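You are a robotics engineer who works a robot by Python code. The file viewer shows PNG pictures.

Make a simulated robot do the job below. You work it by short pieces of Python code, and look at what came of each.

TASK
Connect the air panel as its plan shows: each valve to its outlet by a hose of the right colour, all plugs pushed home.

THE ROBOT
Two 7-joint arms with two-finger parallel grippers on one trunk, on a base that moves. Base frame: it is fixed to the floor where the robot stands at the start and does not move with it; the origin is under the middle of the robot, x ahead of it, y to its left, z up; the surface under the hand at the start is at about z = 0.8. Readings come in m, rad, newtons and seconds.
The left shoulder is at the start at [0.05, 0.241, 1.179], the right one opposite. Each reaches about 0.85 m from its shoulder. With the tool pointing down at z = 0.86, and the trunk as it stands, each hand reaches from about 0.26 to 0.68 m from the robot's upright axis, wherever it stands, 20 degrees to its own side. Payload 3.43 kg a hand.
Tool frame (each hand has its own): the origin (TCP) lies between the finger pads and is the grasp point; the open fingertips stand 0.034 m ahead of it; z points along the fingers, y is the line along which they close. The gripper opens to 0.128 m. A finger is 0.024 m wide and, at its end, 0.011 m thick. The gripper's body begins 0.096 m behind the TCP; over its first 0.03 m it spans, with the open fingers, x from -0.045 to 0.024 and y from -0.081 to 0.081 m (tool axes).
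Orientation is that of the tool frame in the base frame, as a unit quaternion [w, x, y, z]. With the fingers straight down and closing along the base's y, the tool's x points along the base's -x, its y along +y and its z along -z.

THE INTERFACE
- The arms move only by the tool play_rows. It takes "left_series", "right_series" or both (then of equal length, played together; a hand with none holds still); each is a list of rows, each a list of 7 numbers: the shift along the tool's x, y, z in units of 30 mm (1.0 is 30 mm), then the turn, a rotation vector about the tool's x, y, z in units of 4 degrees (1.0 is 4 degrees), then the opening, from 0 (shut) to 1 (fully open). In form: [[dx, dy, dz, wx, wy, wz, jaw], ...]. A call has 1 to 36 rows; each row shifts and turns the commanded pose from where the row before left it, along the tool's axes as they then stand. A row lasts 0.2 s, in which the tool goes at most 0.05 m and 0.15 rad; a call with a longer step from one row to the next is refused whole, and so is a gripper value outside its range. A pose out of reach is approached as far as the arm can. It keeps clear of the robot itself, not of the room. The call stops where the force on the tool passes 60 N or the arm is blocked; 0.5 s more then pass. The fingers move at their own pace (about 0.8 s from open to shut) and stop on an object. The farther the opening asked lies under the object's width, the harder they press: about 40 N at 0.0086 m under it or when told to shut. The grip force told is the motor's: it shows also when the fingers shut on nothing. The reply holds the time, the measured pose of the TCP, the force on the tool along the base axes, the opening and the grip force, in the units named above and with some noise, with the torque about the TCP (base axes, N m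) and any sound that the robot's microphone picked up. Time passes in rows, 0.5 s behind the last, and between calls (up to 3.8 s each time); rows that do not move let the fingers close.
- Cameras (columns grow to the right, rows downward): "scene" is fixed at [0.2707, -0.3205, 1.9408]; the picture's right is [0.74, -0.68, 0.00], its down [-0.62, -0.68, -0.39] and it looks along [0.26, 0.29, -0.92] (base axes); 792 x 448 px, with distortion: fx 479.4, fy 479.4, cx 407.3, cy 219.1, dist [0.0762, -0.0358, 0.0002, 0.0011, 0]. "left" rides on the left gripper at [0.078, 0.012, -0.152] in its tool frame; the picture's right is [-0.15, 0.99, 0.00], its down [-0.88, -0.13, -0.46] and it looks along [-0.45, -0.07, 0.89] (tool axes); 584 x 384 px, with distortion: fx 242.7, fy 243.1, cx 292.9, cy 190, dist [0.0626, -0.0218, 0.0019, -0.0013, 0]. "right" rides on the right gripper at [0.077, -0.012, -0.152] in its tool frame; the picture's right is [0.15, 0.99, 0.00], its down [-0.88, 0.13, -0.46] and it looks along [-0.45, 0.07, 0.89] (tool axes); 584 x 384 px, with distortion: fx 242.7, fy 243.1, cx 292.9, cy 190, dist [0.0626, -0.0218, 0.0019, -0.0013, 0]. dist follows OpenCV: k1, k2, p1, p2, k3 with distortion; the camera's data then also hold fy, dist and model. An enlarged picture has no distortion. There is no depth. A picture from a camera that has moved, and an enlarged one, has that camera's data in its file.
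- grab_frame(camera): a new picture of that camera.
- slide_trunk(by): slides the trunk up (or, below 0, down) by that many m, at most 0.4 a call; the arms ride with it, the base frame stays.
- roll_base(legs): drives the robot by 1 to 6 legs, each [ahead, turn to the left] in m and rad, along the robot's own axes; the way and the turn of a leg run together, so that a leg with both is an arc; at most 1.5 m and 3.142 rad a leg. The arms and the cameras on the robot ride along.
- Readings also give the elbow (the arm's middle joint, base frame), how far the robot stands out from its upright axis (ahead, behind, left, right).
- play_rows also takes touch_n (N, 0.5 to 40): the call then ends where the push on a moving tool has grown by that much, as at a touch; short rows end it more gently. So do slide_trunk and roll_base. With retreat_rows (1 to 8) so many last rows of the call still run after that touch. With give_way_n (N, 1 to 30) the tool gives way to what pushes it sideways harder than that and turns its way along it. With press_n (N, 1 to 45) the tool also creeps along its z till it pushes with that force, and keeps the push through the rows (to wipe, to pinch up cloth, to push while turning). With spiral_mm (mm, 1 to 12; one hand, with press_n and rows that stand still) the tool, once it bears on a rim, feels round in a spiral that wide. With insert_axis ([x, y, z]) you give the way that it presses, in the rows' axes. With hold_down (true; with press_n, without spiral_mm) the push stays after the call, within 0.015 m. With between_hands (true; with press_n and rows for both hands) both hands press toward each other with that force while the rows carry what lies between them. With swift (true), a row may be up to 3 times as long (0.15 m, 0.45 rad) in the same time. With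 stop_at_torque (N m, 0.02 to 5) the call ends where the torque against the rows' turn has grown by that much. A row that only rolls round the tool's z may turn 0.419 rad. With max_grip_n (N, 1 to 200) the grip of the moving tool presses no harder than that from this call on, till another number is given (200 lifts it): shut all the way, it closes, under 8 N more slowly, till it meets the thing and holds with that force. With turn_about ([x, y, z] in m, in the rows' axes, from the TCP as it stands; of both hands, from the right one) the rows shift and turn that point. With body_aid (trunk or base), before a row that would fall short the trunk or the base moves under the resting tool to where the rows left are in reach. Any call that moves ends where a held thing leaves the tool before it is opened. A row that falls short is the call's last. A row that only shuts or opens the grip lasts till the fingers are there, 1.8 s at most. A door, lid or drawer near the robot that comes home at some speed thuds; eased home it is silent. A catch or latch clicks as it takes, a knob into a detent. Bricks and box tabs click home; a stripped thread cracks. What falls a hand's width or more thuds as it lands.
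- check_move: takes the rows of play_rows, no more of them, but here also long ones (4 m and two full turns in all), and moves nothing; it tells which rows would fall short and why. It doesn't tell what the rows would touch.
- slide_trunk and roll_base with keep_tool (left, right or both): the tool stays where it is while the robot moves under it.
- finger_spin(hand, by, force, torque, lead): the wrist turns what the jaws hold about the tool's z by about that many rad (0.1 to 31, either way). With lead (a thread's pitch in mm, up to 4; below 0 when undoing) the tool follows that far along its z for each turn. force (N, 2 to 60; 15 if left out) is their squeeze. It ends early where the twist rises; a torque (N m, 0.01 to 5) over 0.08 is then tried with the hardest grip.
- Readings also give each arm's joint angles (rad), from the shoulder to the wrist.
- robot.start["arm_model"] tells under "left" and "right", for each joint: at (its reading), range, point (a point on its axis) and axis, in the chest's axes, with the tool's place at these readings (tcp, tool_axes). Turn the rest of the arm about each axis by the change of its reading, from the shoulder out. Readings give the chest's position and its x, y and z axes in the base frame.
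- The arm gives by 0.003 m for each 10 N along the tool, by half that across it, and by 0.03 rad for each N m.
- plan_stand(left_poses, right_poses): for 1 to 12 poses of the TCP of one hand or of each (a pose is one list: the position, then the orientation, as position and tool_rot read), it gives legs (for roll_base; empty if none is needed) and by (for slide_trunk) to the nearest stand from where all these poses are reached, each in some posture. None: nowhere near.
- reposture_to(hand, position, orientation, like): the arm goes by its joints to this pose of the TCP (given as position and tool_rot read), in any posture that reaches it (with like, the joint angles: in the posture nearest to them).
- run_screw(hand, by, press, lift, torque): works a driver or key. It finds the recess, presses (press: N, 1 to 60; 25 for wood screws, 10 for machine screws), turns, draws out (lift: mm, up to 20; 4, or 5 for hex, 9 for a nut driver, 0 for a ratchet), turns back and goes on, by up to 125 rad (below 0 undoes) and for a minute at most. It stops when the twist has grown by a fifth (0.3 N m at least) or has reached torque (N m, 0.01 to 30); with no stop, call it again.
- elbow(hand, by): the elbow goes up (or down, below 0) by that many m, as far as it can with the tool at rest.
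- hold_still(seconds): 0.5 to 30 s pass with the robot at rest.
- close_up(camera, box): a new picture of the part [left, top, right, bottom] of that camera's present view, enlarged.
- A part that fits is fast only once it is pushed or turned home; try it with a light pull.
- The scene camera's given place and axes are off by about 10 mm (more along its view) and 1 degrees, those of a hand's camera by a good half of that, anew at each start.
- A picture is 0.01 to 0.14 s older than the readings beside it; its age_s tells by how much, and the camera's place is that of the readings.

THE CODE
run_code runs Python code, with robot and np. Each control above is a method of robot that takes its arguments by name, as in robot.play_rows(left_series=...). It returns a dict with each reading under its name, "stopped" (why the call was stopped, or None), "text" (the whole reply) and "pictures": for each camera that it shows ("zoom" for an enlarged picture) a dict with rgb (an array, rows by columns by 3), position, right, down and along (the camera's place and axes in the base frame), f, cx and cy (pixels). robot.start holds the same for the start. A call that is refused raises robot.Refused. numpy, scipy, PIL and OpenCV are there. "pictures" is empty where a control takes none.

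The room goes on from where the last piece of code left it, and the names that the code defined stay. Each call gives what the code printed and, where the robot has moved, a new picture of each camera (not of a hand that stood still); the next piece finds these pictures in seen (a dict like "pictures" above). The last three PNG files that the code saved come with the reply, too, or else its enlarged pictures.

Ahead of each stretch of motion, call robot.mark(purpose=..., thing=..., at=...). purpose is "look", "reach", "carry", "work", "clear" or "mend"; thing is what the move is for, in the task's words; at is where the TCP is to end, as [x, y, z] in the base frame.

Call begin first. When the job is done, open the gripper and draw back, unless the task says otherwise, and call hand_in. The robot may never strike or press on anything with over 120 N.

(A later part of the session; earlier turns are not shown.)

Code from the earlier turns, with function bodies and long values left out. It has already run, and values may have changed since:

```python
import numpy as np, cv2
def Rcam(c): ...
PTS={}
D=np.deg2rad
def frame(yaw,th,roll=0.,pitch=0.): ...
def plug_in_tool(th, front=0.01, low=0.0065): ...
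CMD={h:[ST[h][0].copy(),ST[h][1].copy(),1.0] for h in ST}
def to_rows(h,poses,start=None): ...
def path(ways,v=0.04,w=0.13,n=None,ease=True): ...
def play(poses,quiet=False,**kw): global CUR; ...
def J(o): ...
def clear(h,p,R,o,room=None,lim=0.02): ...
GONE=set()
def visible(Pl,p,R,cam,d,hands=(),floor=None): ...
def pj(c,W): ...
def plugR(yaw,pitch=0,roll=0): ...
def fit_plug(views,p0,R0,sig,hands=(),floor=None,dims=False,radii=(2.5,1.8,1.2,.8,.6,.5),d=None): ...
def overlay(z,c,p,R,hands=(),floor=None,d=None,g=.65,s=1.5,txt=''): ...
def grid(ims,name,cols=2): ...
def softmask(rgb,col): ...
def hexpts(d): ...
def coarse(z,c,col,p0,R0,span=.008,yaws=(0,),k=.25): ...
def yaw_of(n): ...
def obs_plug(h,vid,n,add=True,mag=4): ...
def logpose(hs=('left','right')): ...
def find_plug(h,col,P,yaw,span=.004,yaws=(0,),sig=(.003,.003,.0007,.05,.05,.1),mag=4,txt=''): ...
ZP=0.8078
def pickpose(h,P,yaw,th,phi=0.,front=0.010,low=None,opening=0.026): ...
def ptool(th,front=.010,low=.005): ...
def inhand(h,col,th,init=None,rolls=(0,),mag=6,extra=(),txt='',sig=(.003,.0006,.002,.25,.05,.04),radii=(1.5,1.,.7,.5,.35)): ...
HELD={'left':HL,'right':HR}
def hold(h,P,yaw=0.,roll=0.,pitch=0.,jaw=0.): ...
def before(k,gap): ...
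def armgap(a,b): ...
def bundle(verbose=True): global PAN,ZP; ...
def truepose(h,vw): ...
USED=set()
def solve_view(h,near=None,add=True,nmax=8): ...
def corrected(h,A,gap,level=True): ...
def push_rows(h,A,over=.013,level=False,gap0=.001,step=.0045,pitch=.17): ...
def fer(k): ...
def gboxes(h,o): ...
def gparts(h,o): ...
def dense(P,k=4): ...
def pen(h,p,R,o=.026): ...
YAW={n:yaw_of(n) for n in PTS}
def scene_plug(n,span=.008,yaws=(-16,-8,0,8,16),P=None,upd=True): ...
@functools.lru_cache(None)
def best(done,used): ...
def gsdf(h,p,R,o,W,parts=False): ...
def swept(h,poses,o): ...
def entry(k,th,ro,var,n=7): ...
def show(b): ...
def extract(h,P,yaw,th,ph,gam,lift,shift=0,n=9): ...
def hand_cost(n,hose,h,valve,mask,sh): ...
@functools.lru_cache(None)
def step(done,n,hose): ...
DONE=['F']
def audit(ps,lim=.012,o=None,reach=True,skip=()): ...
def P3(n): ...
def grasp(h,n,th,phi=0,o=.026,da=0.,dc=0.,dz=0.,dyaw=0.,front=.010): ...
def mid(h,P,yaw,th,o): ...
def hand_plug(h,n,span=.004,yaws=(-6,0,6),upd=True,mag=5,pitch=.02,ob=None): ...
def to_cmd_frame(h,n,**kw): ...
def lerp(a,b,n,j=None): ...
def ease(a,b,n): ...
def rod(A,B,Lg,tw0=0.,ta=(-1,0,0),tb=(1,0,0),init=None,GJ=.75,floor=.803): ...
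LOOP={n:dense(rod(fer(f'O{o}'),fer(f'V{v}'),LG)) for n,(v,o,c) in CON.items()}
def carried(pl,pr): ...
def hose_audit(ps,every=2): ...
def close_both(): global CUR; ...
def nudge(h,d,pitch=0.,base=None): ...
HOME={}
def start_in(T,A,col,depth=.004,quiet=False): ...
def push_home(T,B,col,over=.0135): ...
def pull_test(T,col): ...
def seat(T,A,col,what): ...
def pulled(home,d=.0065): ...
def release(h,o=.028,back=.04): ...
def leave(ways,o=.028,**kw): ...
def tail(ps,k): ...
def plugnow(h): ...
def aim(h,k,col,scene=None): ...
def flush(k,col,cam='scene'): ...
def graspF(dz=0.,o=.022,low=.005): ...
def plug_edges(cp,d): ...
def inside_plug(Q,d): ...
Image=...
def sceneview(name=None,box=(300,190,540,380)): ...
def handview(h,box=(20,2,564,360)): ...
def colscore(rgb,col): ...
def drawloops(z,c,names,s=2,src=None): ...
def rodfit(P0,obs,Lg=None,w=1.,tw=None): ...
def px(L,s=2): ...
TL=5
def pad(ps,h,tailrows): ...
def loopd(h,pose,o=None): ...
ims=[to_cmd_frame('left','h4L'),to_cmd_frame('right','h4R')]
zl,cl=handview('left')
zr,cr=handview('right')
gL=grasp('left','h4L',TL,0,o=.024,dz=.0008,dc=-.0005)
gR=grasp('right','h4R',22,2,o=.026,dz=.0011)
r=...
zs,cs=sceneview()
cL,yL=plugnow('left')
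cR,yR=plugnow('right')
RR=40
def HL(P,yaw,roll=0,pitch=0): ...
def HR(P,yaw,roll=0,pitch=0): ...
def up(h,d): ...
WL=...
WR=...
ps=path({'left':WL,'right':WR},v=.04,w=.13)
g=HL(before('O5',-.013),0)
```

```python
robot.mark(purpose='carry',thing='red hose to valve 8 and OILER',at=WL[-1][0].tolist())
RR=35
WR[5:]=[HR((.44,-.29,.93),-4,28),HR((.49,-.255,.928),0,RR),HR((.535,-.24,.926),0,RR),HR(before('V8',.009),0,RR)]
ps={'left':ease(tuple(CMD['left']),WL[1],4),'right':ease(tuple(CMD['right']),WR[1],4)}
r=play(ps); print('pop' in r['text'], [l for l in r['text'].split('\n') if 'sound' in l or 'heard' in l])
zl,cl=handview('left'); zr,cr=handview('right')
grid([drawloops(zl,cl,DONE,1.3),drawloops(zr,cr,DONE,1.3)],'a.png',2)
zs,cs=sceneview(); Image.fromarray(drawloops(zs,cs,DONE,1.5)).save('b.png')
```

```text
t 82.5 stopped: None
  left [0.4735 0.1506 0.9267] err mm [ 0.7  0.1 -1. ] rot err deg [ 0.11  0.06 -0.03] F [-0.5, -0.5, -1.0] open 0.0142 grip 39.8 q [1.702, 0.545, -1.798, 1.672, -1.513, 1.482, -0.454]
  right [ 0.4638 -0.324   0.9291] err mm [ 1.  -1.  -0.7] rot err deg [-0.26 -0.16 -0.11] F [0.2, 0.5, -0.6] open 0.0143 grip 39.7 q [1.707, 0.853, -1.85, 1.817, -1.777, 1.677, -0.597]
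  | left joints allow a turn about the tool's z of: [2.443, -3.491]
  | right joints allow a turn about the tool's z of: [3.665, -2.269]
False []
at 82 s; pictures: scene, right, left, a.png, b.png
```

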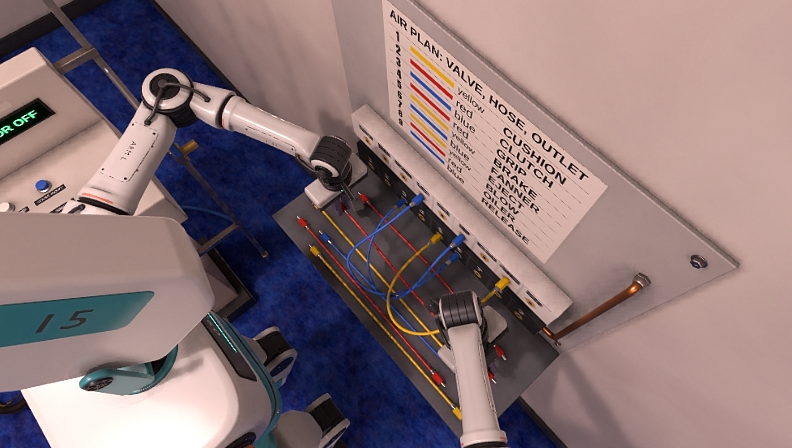

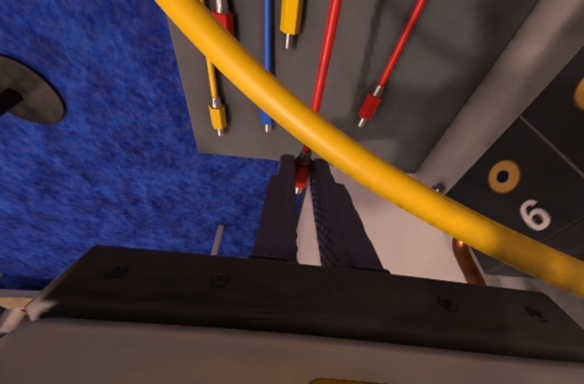

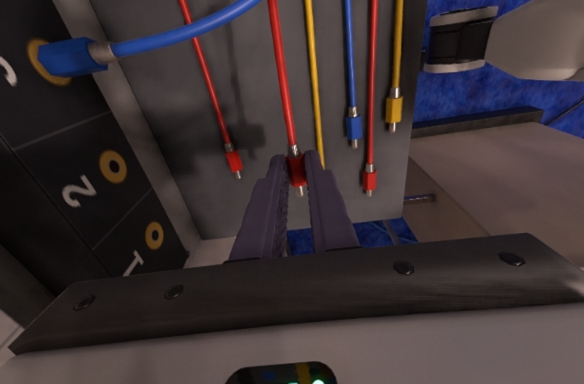

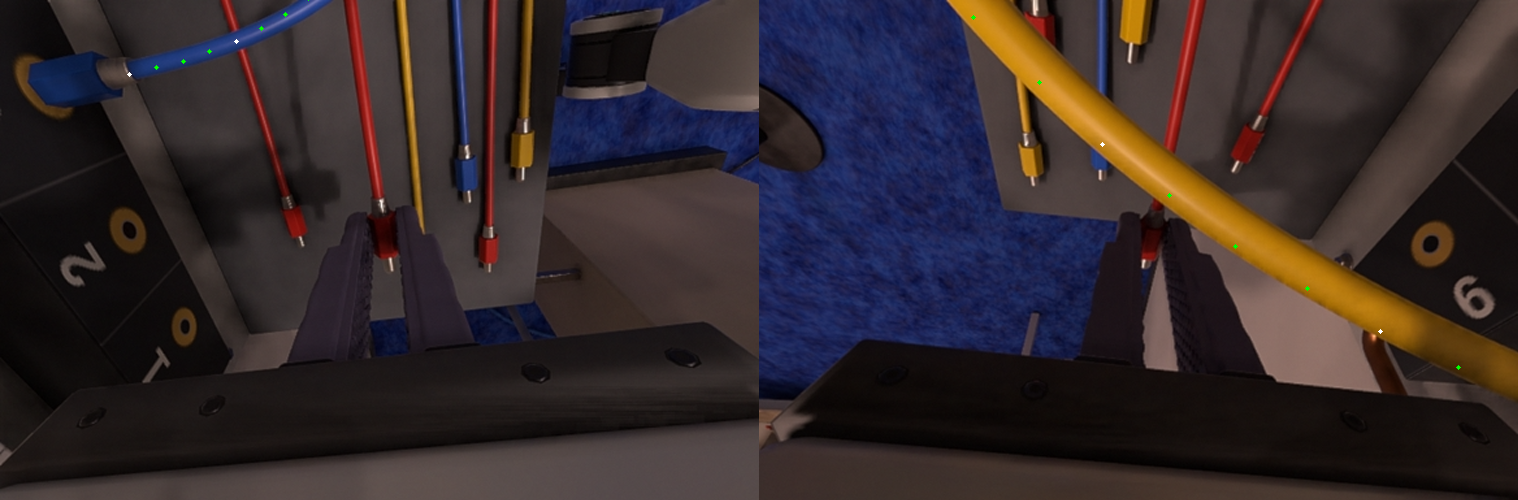

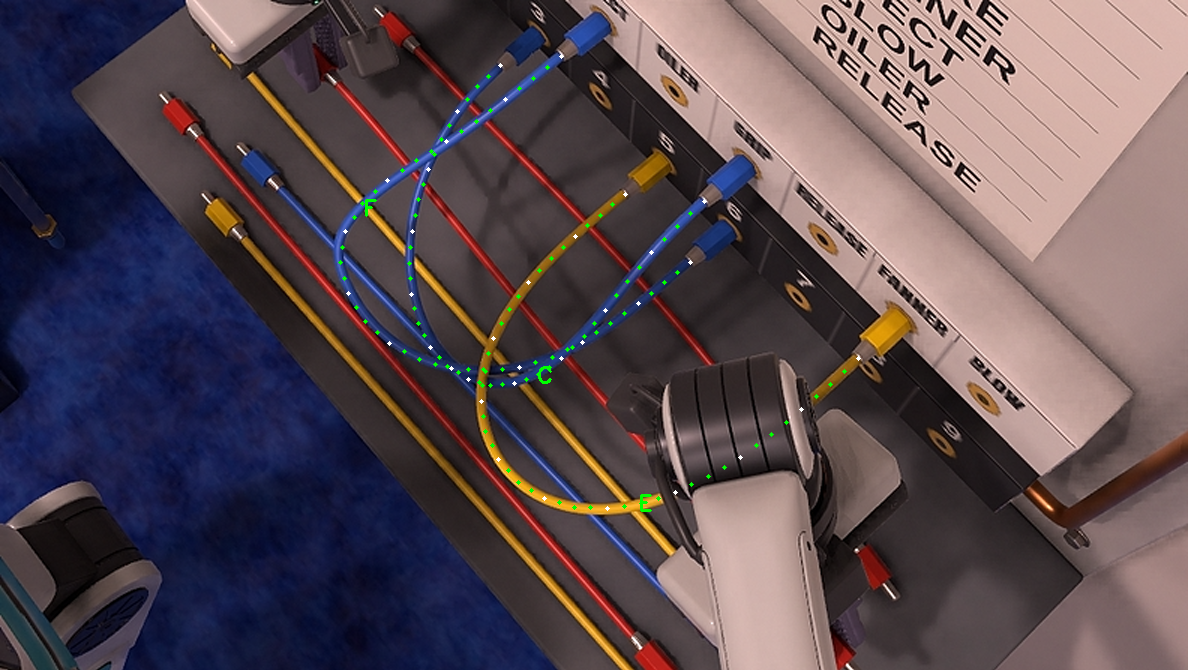

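```python
ps=path({'left':WL[2:],'right':WR[2:]},v=.038,w=.13); audit(ps)
r=play(ps); print('pop' in r['text'])
AL=aim('left','O5','R'); AR=aim('right','V8','R'); grid(AL['ims']+AR['ims'],'a.png')
zs,cs=sceneview(); Image.fromarray(drawloops(zs,cs,DONE,1.5)).save('b.png')
```

```text
left 18 rows; room {} loops {}
right 18 rows; room {} loops {}
hand gap 0.166 at 17
every row is in reach
t 86.6 stopped: None
  left [ 0.5507 -0.0596  1.0651] err mm [-0.2 -0.5  0.7] rot err deg [0.13 0.36 0.04] F [-0.5, 0.6, 0.8] open 0.0142 grip 39.9 q [1.827, -0.171, -1.597, 0.759, -1.41, 1.658, -2.215]
  right [ 0.5416 -0.2561  0.9475] err mm [ 1.5 -0.2 -3.4] rot err deg [-0.25  0.34 -0.08] F [0.2, -0.5, -0.7] open 0.0143 grip 40.1 q [1.719, 1.152, -1.92, 1.716, -1.15, 0.724, -2.683]
  | left joints allow a turn about the tool's z of: [0.698, -5.236]
  | right joints allow a turn about the tool's z of: [5.934, -0.349]
False
left O5 rings 10 0.32 true-cmd [ 0.1 -0.5 -0.1] | tip-socket hand [-8.9 -0.4 -0.4] both [-8.9 -0.4 -0.4] axis deg [ 0.  -0.2] inl 0.92 0.92 moved in hand [ 0.2 -0.  -0.3]
   (hand camera only) [-9.5 -0.4  0.3]
right V8 rings 3 0.27 true-cmd [ 0.7  0.3 -2.3] | tip-socket hand [-8.2  0.5 -3. ] both [-9.1 -0.  -2.4] axis deg [-0.2 -0.4] inl 0.83 0.81 moved in hand [-0.6 -0.2  0.1]
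at 87 s; pictures: scene, right, left, a.png, b.png
```

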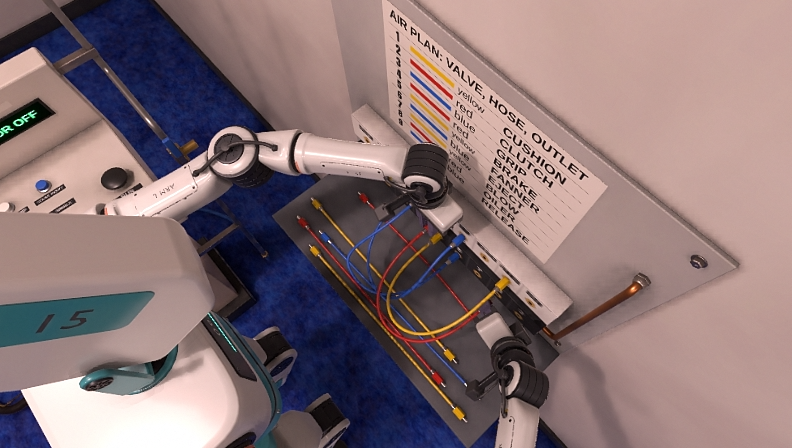

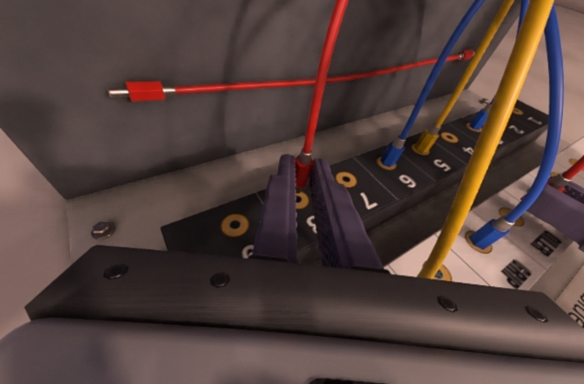

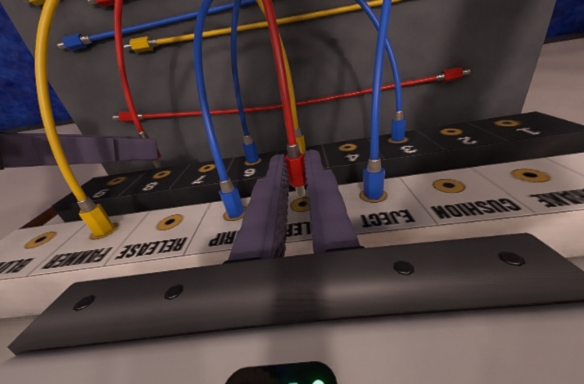

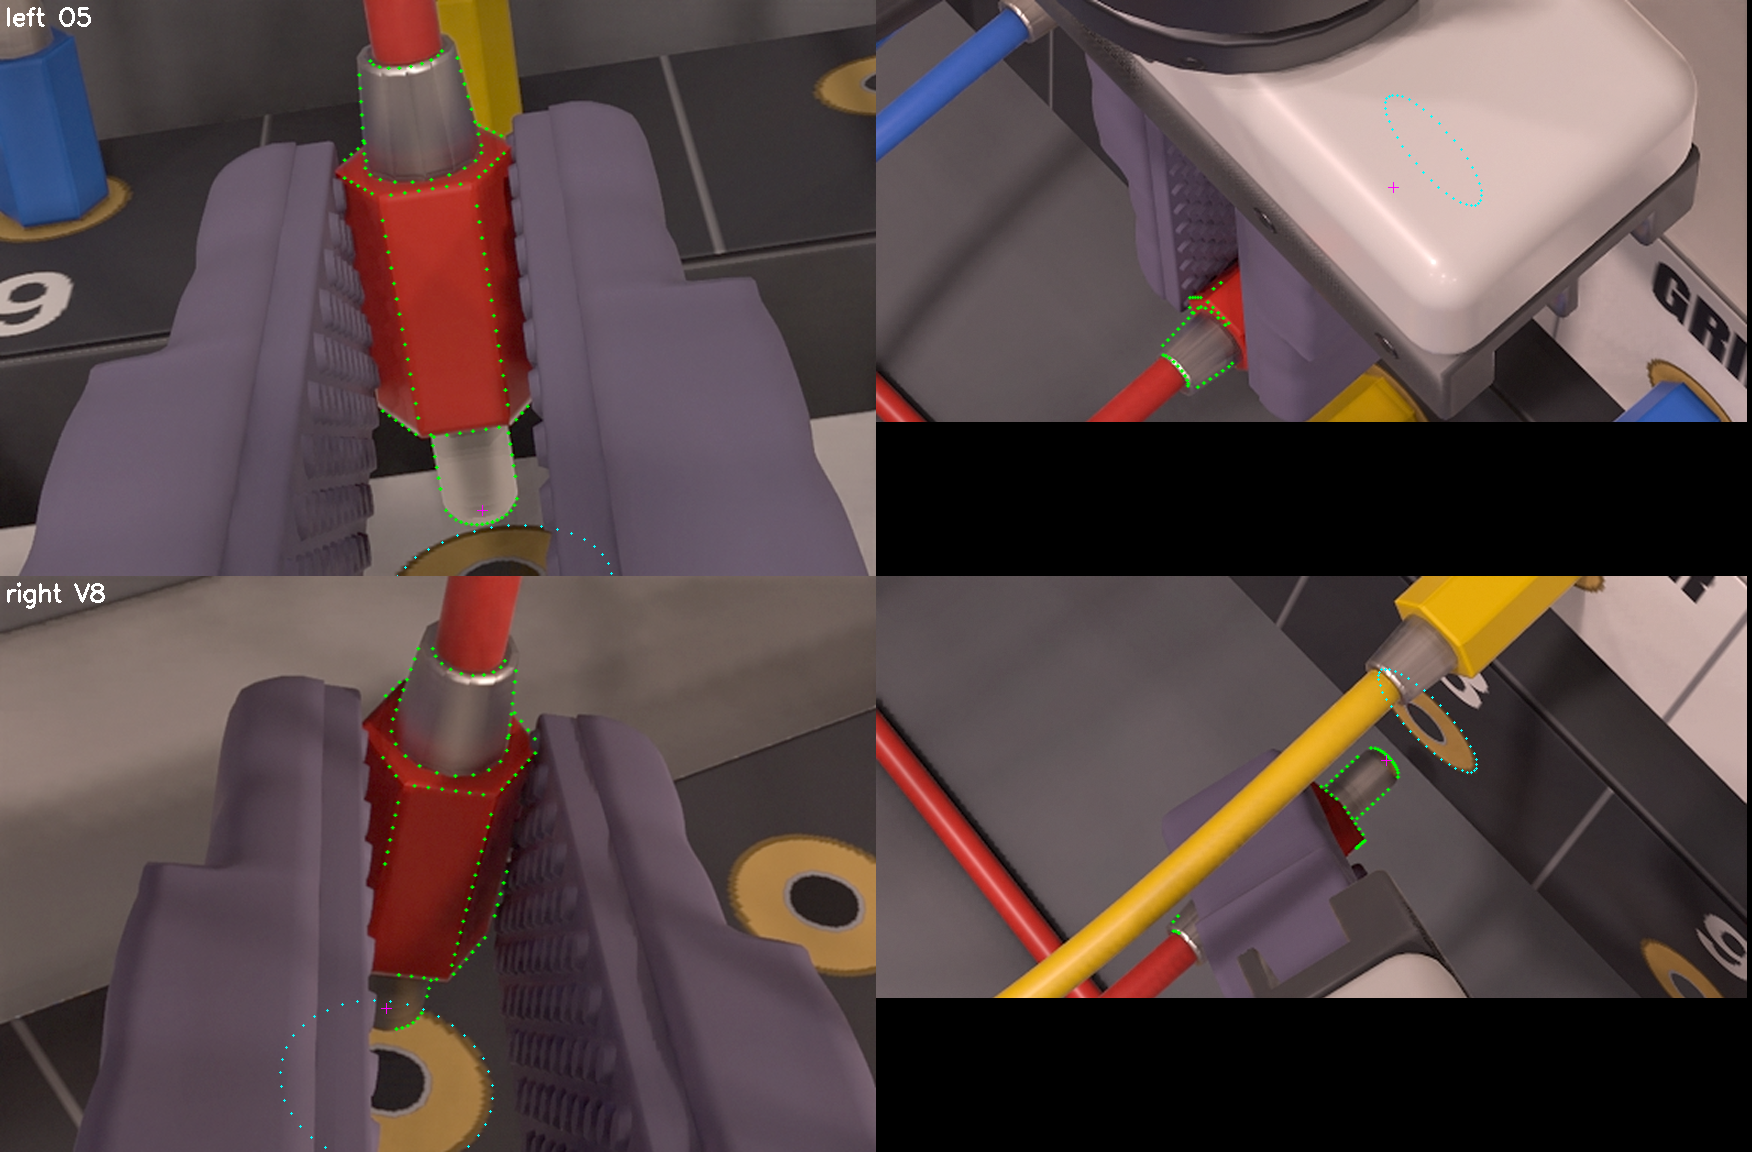

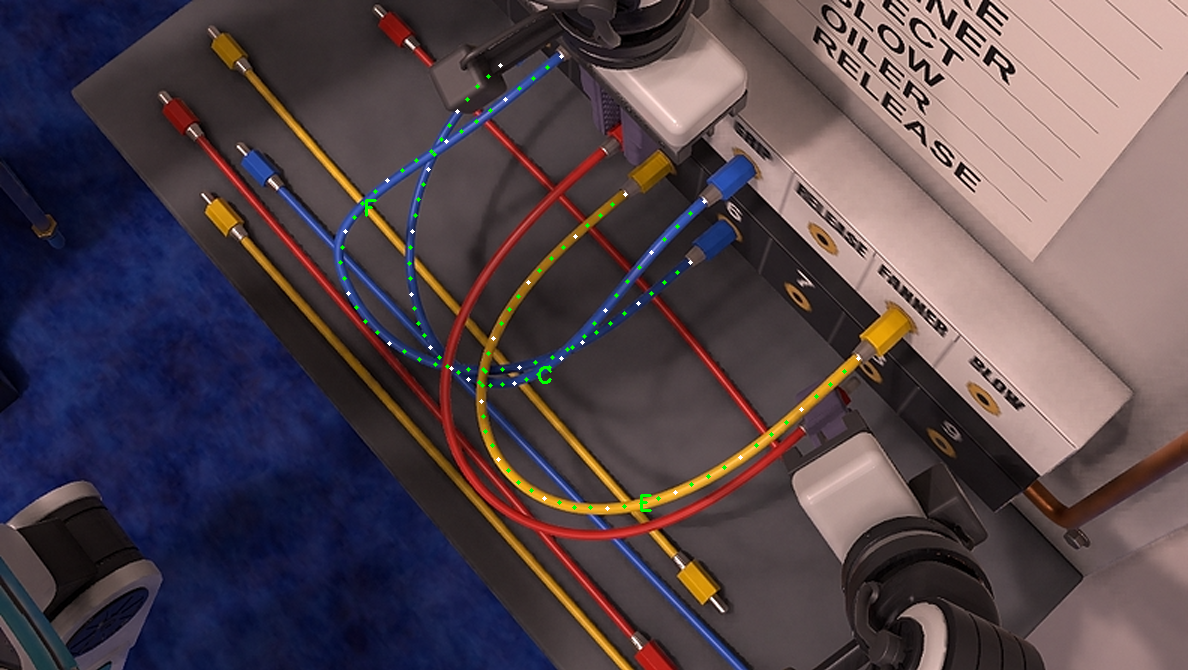

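```python
ok,B=seat({'left':'O5','right':'V8'},{'left':AL,'right':AR},'R','red hose valve 8 to OILER')
```

```text
t 87.9 stopped: None
  left [ 0.564  -0.059   1.0658] err mm [-0.4 -0.3  1.7] rot err deg [0.13 0.36 0.16] F [-1.3, 1.0, 1.0] open 0.0142 grip 39.7 q [1.822, -0.222, -1.602, 0.63, -1.415, 1.667, -2.29]
  right [ 0.553  -0.2563  0.9509] err mm [-0.2 -0.5 -2.5] rot err deg [-0.06  0.03  0.1 ] F [-1.3, 0.9, -2.5] open 0.0143 grip 40.7 q [1.703, 1.122, -1.901, 1.663, -1.119, 0.737, -2.714]
  | left joints allow a turn about the tool's z of: [0.698, -5.236]
  | right joints allow a turn about the tool's z of: [5.934, -0.349]
left O5 rings 10 0.49 true-cmd [-1.2 -0.6  1. ] | tip-socket hand [ 2.6 -0.1  0.6] both [ 2.6 -0.1  0.6] axis deg [ 0.  -1.5] inl 0.86 0.86 moved in hand [-0.4  0.   0.5]
   (hand camera only) [ 2.  -0.1  1.3]
right V8 rings 3 0.24 true-cmd [-0.5  0.5 -2.6] | tip-socket hand [ 3.2  1.3 -1. ] both [ 2.1  0.2 -0.1] axis deg [ 0.5 -1. ] inl 0.76 0.69 moved in hand [-0.6 -0.4  0.5]
t 89.5 stopped: None
  left [ 0.5734 -0.0596  1.0655] err mm [-14.6  -0.9   1.6] rot err deg [0.6  2.   0.07] F [-25.1, 5.9, 0.9] open 0.0142 grip 39.8 q [1.81, -0.314, -1.616, 0.428, -1.428, 1.677, -2.405]
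  right [ 0.5634 -0.257   0.9503] err mm [-13.2  -1.4  -2.7] rot err deg [-0.14  1.61  1.01] F [-24.8, -3.5, 1.0] open 0.0143 grip 40.9 q [1.679, 1.079, -1.881, 1.597, -1.1, 0.749, -2.735]
  | left joints allow a turn about the tool's z of: [0.524, 0.0]
  | right joints allow a turn about the tool's z of: [6.109, -0.349]
  | heard: snap, snap
left O5 rings 8 0.45 true-cmd [-15.3  -0.8   1. ] | tip-socket hand [12.2 -0.2  0.7] both [12.2 -0.2  0.7] axis deg [-0.4 -1.2] inl 0.85 0.85 moved in hand [-0.4 -0.   0.7]
   (hand camera only) [11.6 -0.2  1.4]
right V8 rings 3 0.3 true-cmd [-13.3   0.5  -2.3] | tip-socket hand [13.5  0.7 -0.5] both [13.8  0.1 -0.2] axis deg [-0.8  0.1] inl 0.84 0.69 moved in hand [ 1.   0.4 -0.5]
RESULT {'left': 'O5', 'right': 'V8'} not home, snaps 2
at 90 s; pictures: scene, right, left, a.png
```

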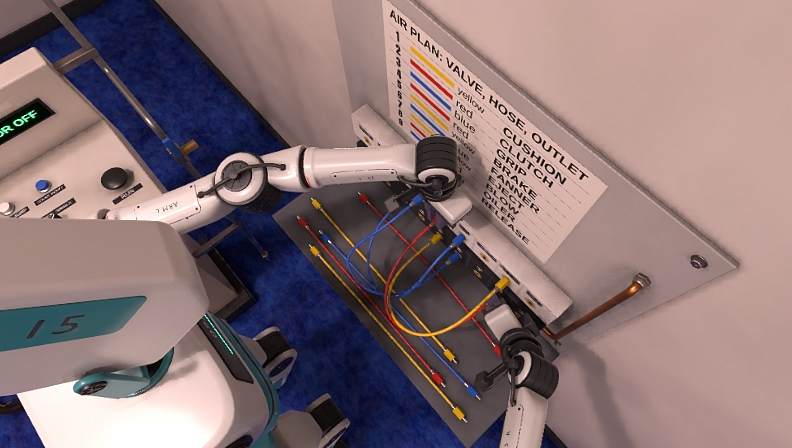

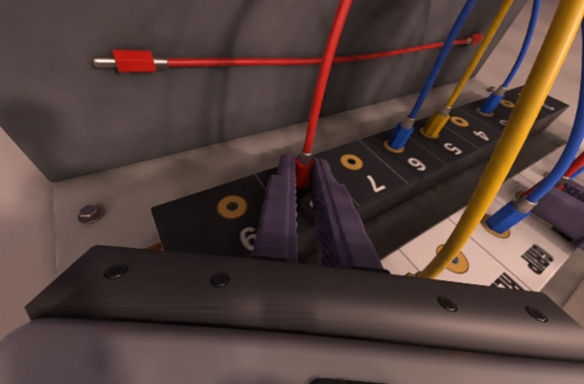

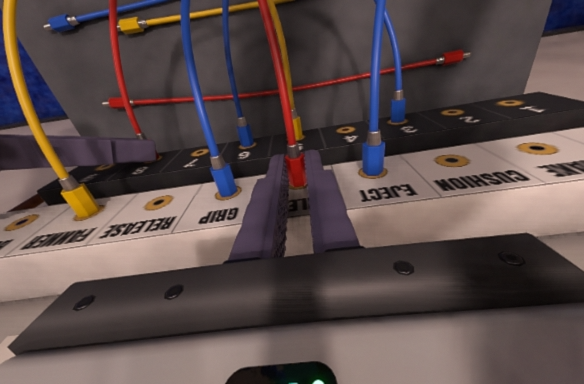

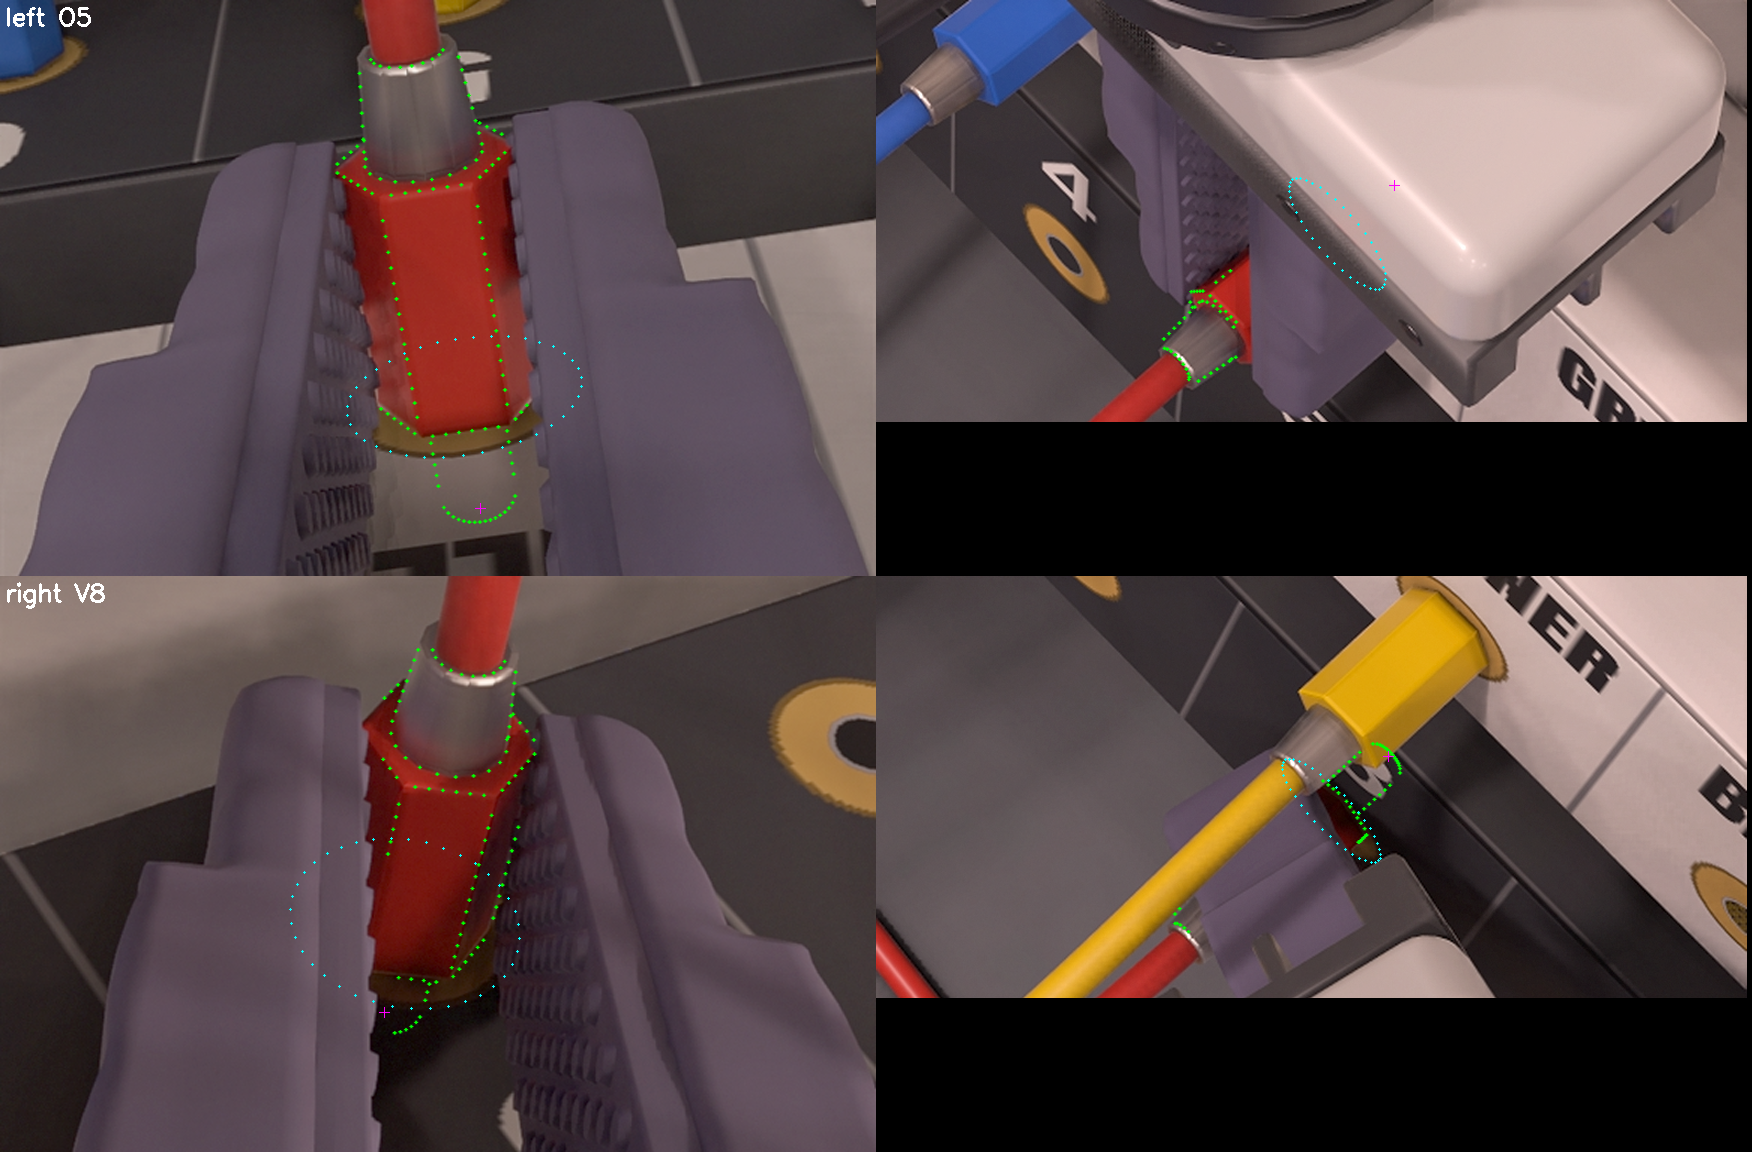

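```python
T={'left':'O5','right':'V8'}
robot.mark(purpose='work',thing='red hose valve 8 to OILER, light pull',at=pulled(HOME['left'])[0].tolist())
ok,B=pull_test(T,'R'); print(ok); grid(sum([B[h]['ims'] for h in T],[]),'a.png')
zs,cs=sceneview(); Image.fromarray(drawloops(zs,cs,DONE+['H'],2)).save('b.png')
```

```text
t 90.5 stopped: None
  left [ 0.573  -0.0591  1.0652] err mm [ 4.1 -0.4  1.1] rot err deg [-0.22 -0.44  0.03] F [6.0, -2.7, 3.2] open 0.0142 grip 40.2 q [1.822, -0.229, -1.604, 0.607, -1.424, 1.653, -2.309]
  right [ 0.5631 -0.257   0.95  ] err mm [ 5.6 -1.2 -3.4] rot err deg [-0.25 -0.32 -0.29] F [7.0, 1.3, -4.6] open 0.0143 grip 40.3 q [1.688, 1.107, -1.881, 1.641, -1.127, 0.735, -2.71]
  | left joints allow a turn about the tool's z of: [0.698, -5.236]
  | right joints allow a turn about the tool's z of: [6.109, -0.349]
left O5 rings 8 0.99 true-cmd [ 3.4 -0.3  0.6] | tip-socket hand [12.4 -0.1  0.5] both [12.4 -0.1  0.5] axis deg [-0.2  0. ] inl 0.86 0.86 moved in hand [-0.1 -0.   0.2]
   (hand camera only) [11.8 -0.1  1.2]
right V8 rings 4 0.17 true-cmd [ 5.3  0.7 -2.9] | tip-socket hand [13.5  0.6 -0.4] both [13.5  0.  -0.1] axis deg [-0.8  0.5] inl 0.83 0.69 moved in hand [-0.1  0.   0. ]
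True
at 90 s; pictures: scene, a.png, b.png
```

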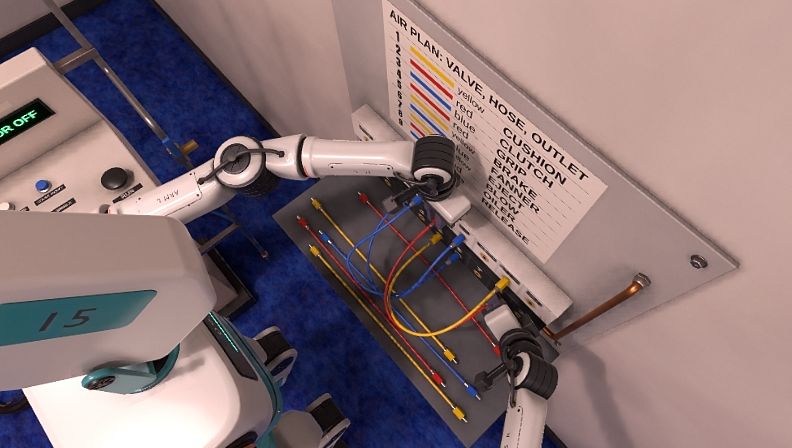

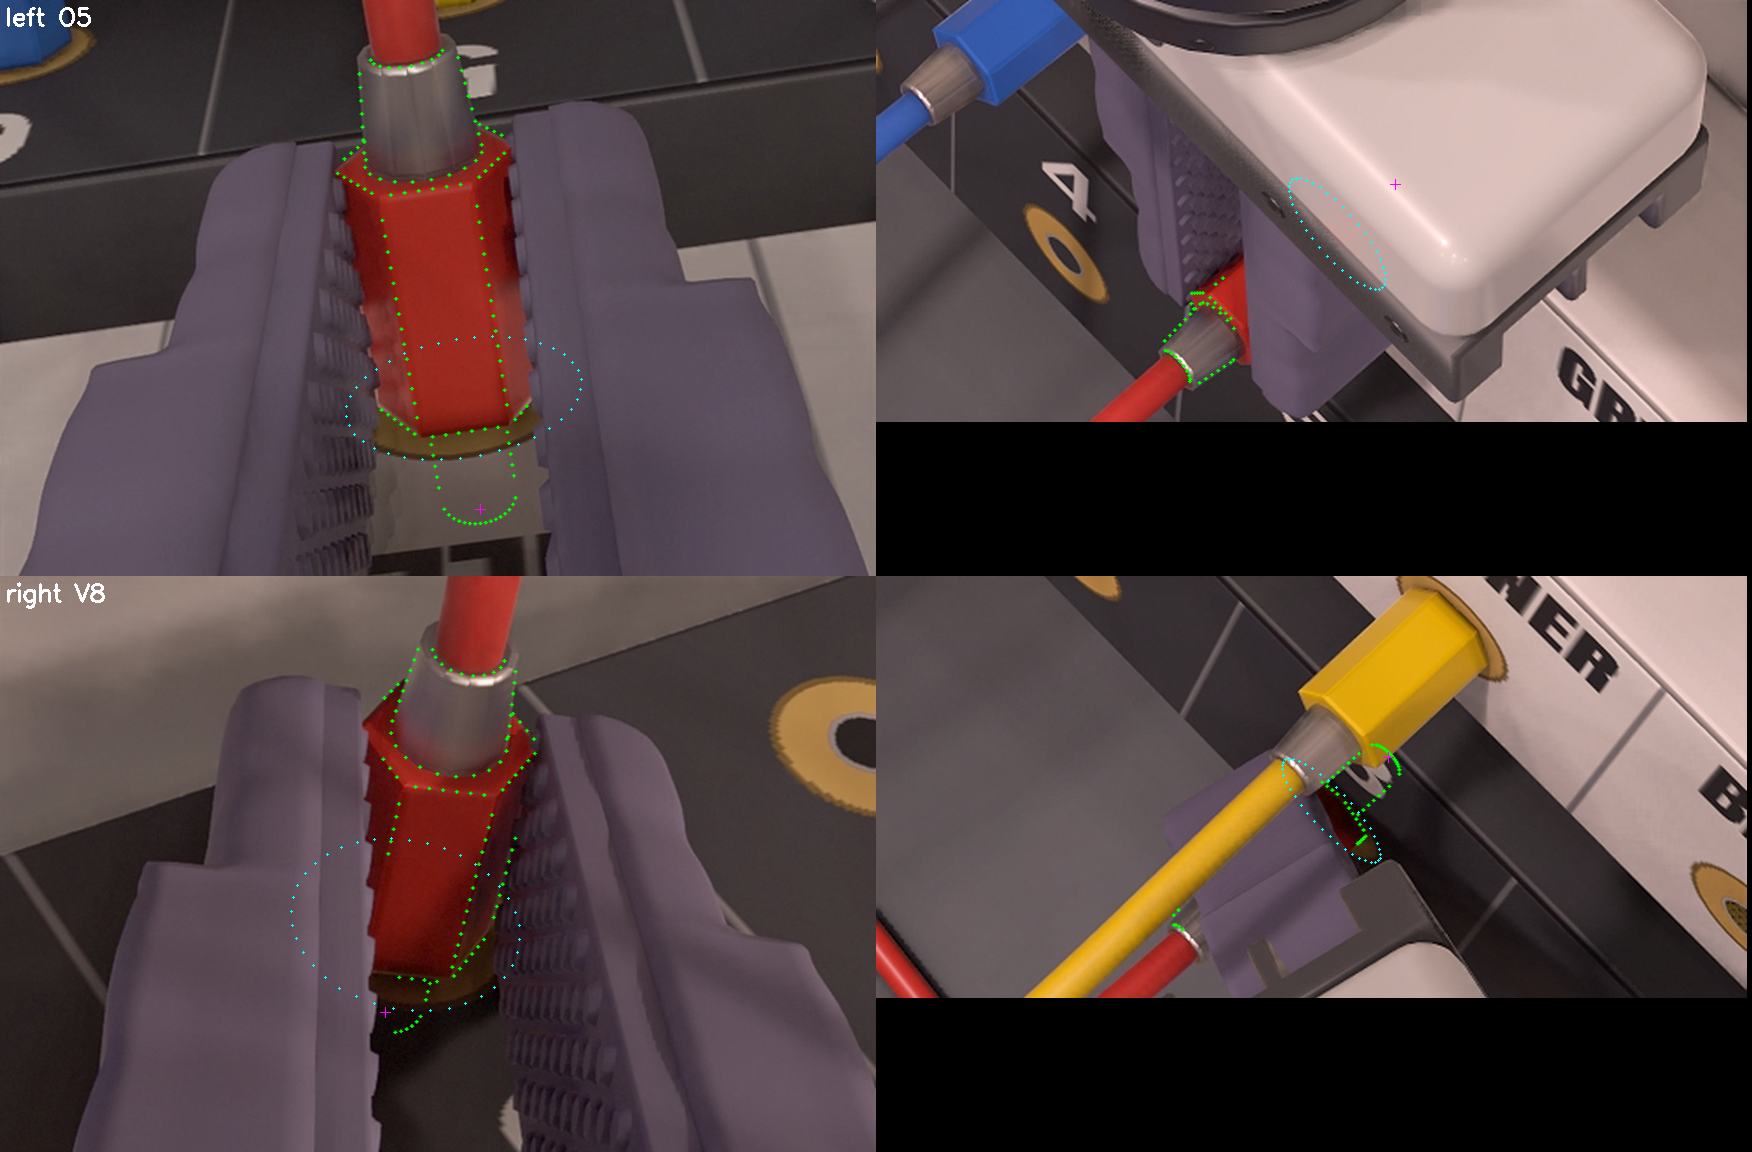

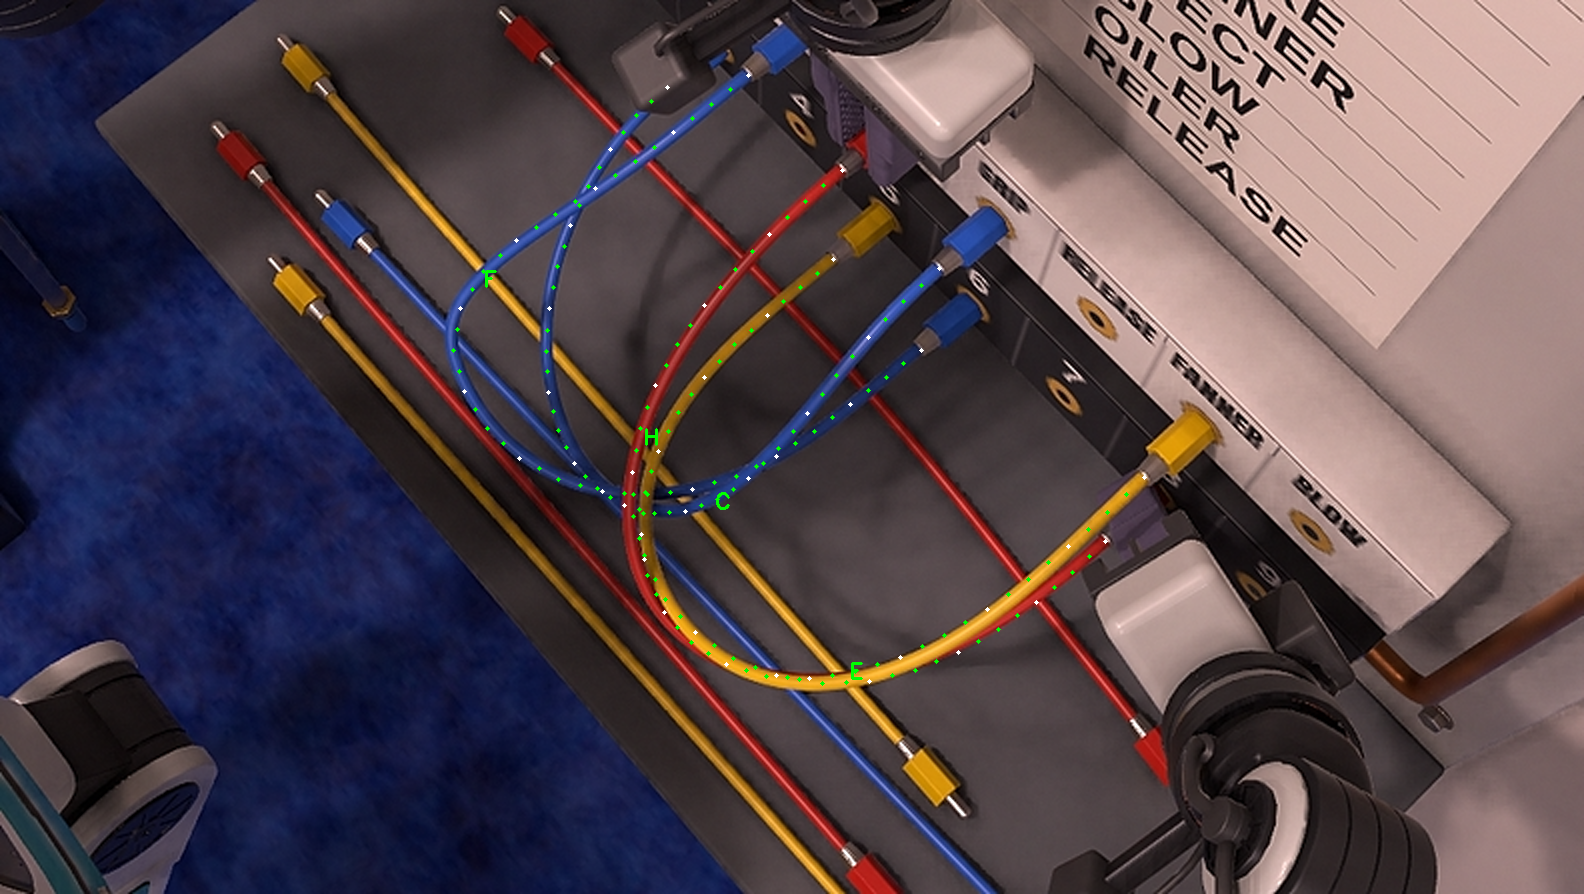

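```python
USED.update(T.values()); DONE.append('H'); GONE.add('h4')
SF=robot.grab_frame(camera='scene')['pictures']['scene']
ims=[scene_plug('h1L'),scene_plug('h5R'),scene_plug('h5L'),scene_plug('h7R')]
ims.append(cv2.resize(hand_plug('right','h1R',span=.006,upd=True),(ims[0].shape[1],ims[0].shape[0]))); ims.append(cv2.resize(hand_plug('left','h1L',upd=False),(ims[0].shape[1],ims[0].shape[0])))
grid(ims,'a.png',3)
def onplane(c,u,z):
    d=np.r_[(np.array(u,float)-[c['cx'],c['cy']])/c['f'],1]@Rcam(c).T; return c['position']+d*(z-c['position'][2])/d[2]
print('shelf corners',onplane(cs,px([1443,771]),.8),onplane(cs,px([1325,893]),.8),onplane(cs,px([97,124]),.8))
ALLW=np.concatenate([LOOP[n] for n in DONE])
def gp(h,P,yaw,th,o=.019,phi=0): return (*pickpose(h,np.r_[P[:2],ZP],D(yaw),D(th),D(phi),opening=.02),J(o))
for hd in(-90,-80,-70,-60):
    for x in(.46,.475,.49):
        row=[]
        for y in(-.35,-.365,-.38,-.39):
            m=[]
            for th in(-12,0,8,15,22,25):
                g=gp('right',(x,y),hd,th); d=gsdf('right',g[0],g[1],.019,ALLW,True); d.pop('stalk'); m.append(min(d.values())-.003)
            row.append(round(min(m)*1e3))
        print(hd,x,row)
```

```text
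h1L [0.55  0.176 0.808] moved [-0.1 -0. ] yaw 91.5 0.87
h5R [ 0.4438 -0.2554  0.808 ] moved [-0.   0.1] yaw -90.4 0.89
h5L [0.4478 0.2436 0.808 ] moved [-0. -0.] yaw 89.6 0.91
h7R [ 0.3899 -0.2736  0.8078] moved [-0.2  0. ] yaw -90.0 0.91
right h1R [ 0.5338 -0.3237  0.8079] moved [ 0.6 -1.3 -0.1] yaw -95.4 pitch -0.6 152 0.81
left h1L [0.5506 0.1754 0.808 ] moved [ 0.7 -0.6  0.1] yaw 91.4 pitch 0.1 166 0.73
shelf corners [ 0.6311 -0.4173  0.8   ] [ 0.547  -0.4177  0.8   ] [0.3435 0.2974 0.8   ]
-90 0.46 [-20, -17, -9, -2]
-90 0.475 [-26, -22, -14, -6]
-90 0.49 [-30, -27, -18, -10]
-80 0.46 [-12, -7, 1, 7]
-80 0.475 [-18, -14, -6, 1]
-80 0.49 [-24, -20, -11, -3]
-70 0.46 [-2, 4, 12, 19]
-70 0.475 [-9, -3, 6, 13]
-70 0.49 [-15, -10, -1, 7]
-60 0.46 [11, 18, 27, 34]
-60 0.475 [3, 10, 20, 27]
-60 0.49 [-5, 3, 13, 20]
at 90 s; pictures: a.png
```

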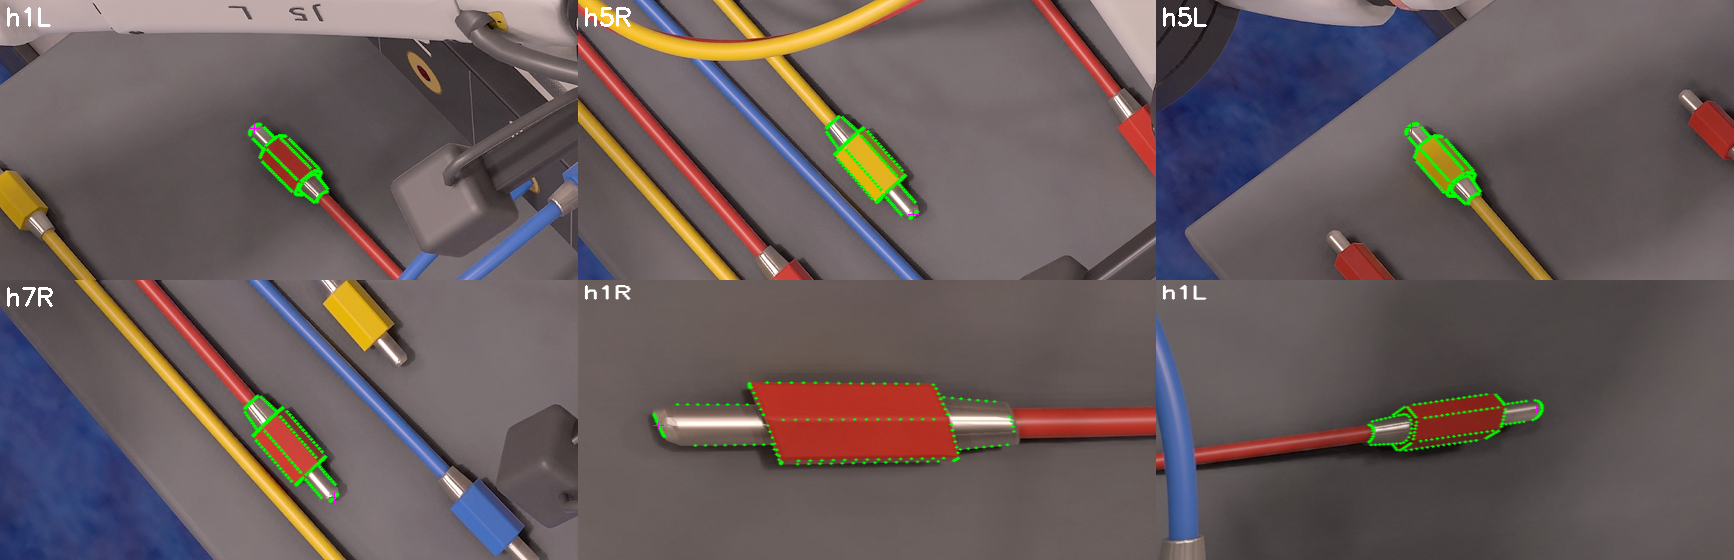

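```python
def lowfor(th): return .006-.024*np.sin(D(max(-th,0)))
def gp(h,P,yaw,th,o=.019,dz=0.,front=.010):
    return (*pickpose(h,np.r_[P[:2],ZP+dz],D(yaw),D(th),0.,front=front,low=lowfor(th)),J(o))
def gn(h,n,th,o,da=0.,dc=0.,dz=0.):
    y=YAW[n]; a=np.array([np.cos(y),np.sin(y)]); c=np.array([-a[1],a[0]]); c*=-np.sign(c[0])
    return gp(h,PTS[n]+a*da+c*dc,np.rad2deg(y),th,o,dz)
def midr(h,P,yaw,th,roll,o):
    R=frame(D(yaw),D(th),D(roll)); return (np.array(P)-R@plug_in_tool(D(th)),R,J(o))
TL=8
GL=lambda dz: gn('left','h1L',TL,.090,da=-.004,dc=.033,dz=dz)
GR=lambda dz: gn('right','h1R',-12,.058,da=-.002,dc=.017,dz=dz)
for h,g in(('left',GL),('right',GR)):
    for dz in(.1,.07,.04,0): p=g(dz); print(h,dz,clear(h,p[0],p[1],p[2]*.128,lim=.025),loopd(h,p))
ps=leave({'left':[mid('left',(.53,.02,1.09),18,7,.04),mid('left',(.505,.135,1.02),62,8,.07),mid('left',(.512,.172,.92),89,8,.09),GL(.04)],
          'right':[midr('right',(.525,-.29,.95),-18,16,22,.035),midr('right',(.505,-.32,.925),-55,3,6,.05),midr('right',(.512,-.322,.885),-88,-10,0,.058),GR(.04)]},v=.045,w=.14)
audit(tail(ps,3),reach=False,lim=.015); print(robot.check_move(**{h+'_series':to_rows(h,ps[h]) for h in ps})['text'])
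for i in range(3,len(ps['left'])): print(i,loopd('left',ps['left'][i]),loopd('right',ps['right'][i]))
```

```text
left 0.1 {'finger-vblock': 10.3, 'finger-oblock': 10.1, 'body-oblock': 8.7} {}
left 0.07 {'finger-vblock': 10.2, 'finger-oblock': 11.4, 'body-oblock': 8.7} {}
left 0.04 {'finger-vblock': 10.1, 'body-vblock': 8.8, 'body-oblock': 8.7, 'wrist-oblock': 22.2} {}
left 0 {'finger-vblock': 10.1, 'finger-shelf': 1.9, 'body-vblock': 8.7, 'wrist-oblock': 16.1} {}
right 0.1 {'body-oblock': 10.4} {}
right 0.07 {'body-oblock': 10.5} {}
right 0.04 {'body-vblock': 11.4, 'body-oblock': 11.1} {'E': {'cam': 22}}
right 0 {'finger-shelf': 1.9, 'body-vblock': 10.4} {'E': {'cam': 24}}
left 19 rows; room {'finger-oblock': (13.2, 0), 'finger-vblock': (10.1, 18), 'body-oblock': (8.7, 18), 'body-vblock': (8.8, 18)} loops {}
right 19 rows; room {'body-oblock': (11.1, 18), 'body-vblock': (11.4, 18)} loops {}
hand gap 0.194 at 0
every row is in reach
3 {} {'E': {'f3': 28}}
4 {} {'E': {'f3': 31}}
5 {} {'E': {'f3': 31}}
6 {} {}
7 {} {}
8 {} {}
9 {} {}
10 {} {}
11 {} {}
12 {} {'E': {'body': 31}}
13 {} {'E': {'body': 30}}
14 {} {}
15 {} {}
16 {} {}
17 {} {}
18 {} {}
19 {} {}
20 {} {'E': {'cam': 25}}
21 {} {'E': {'cam': 22}}
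at 90 s; pictures: scene
```

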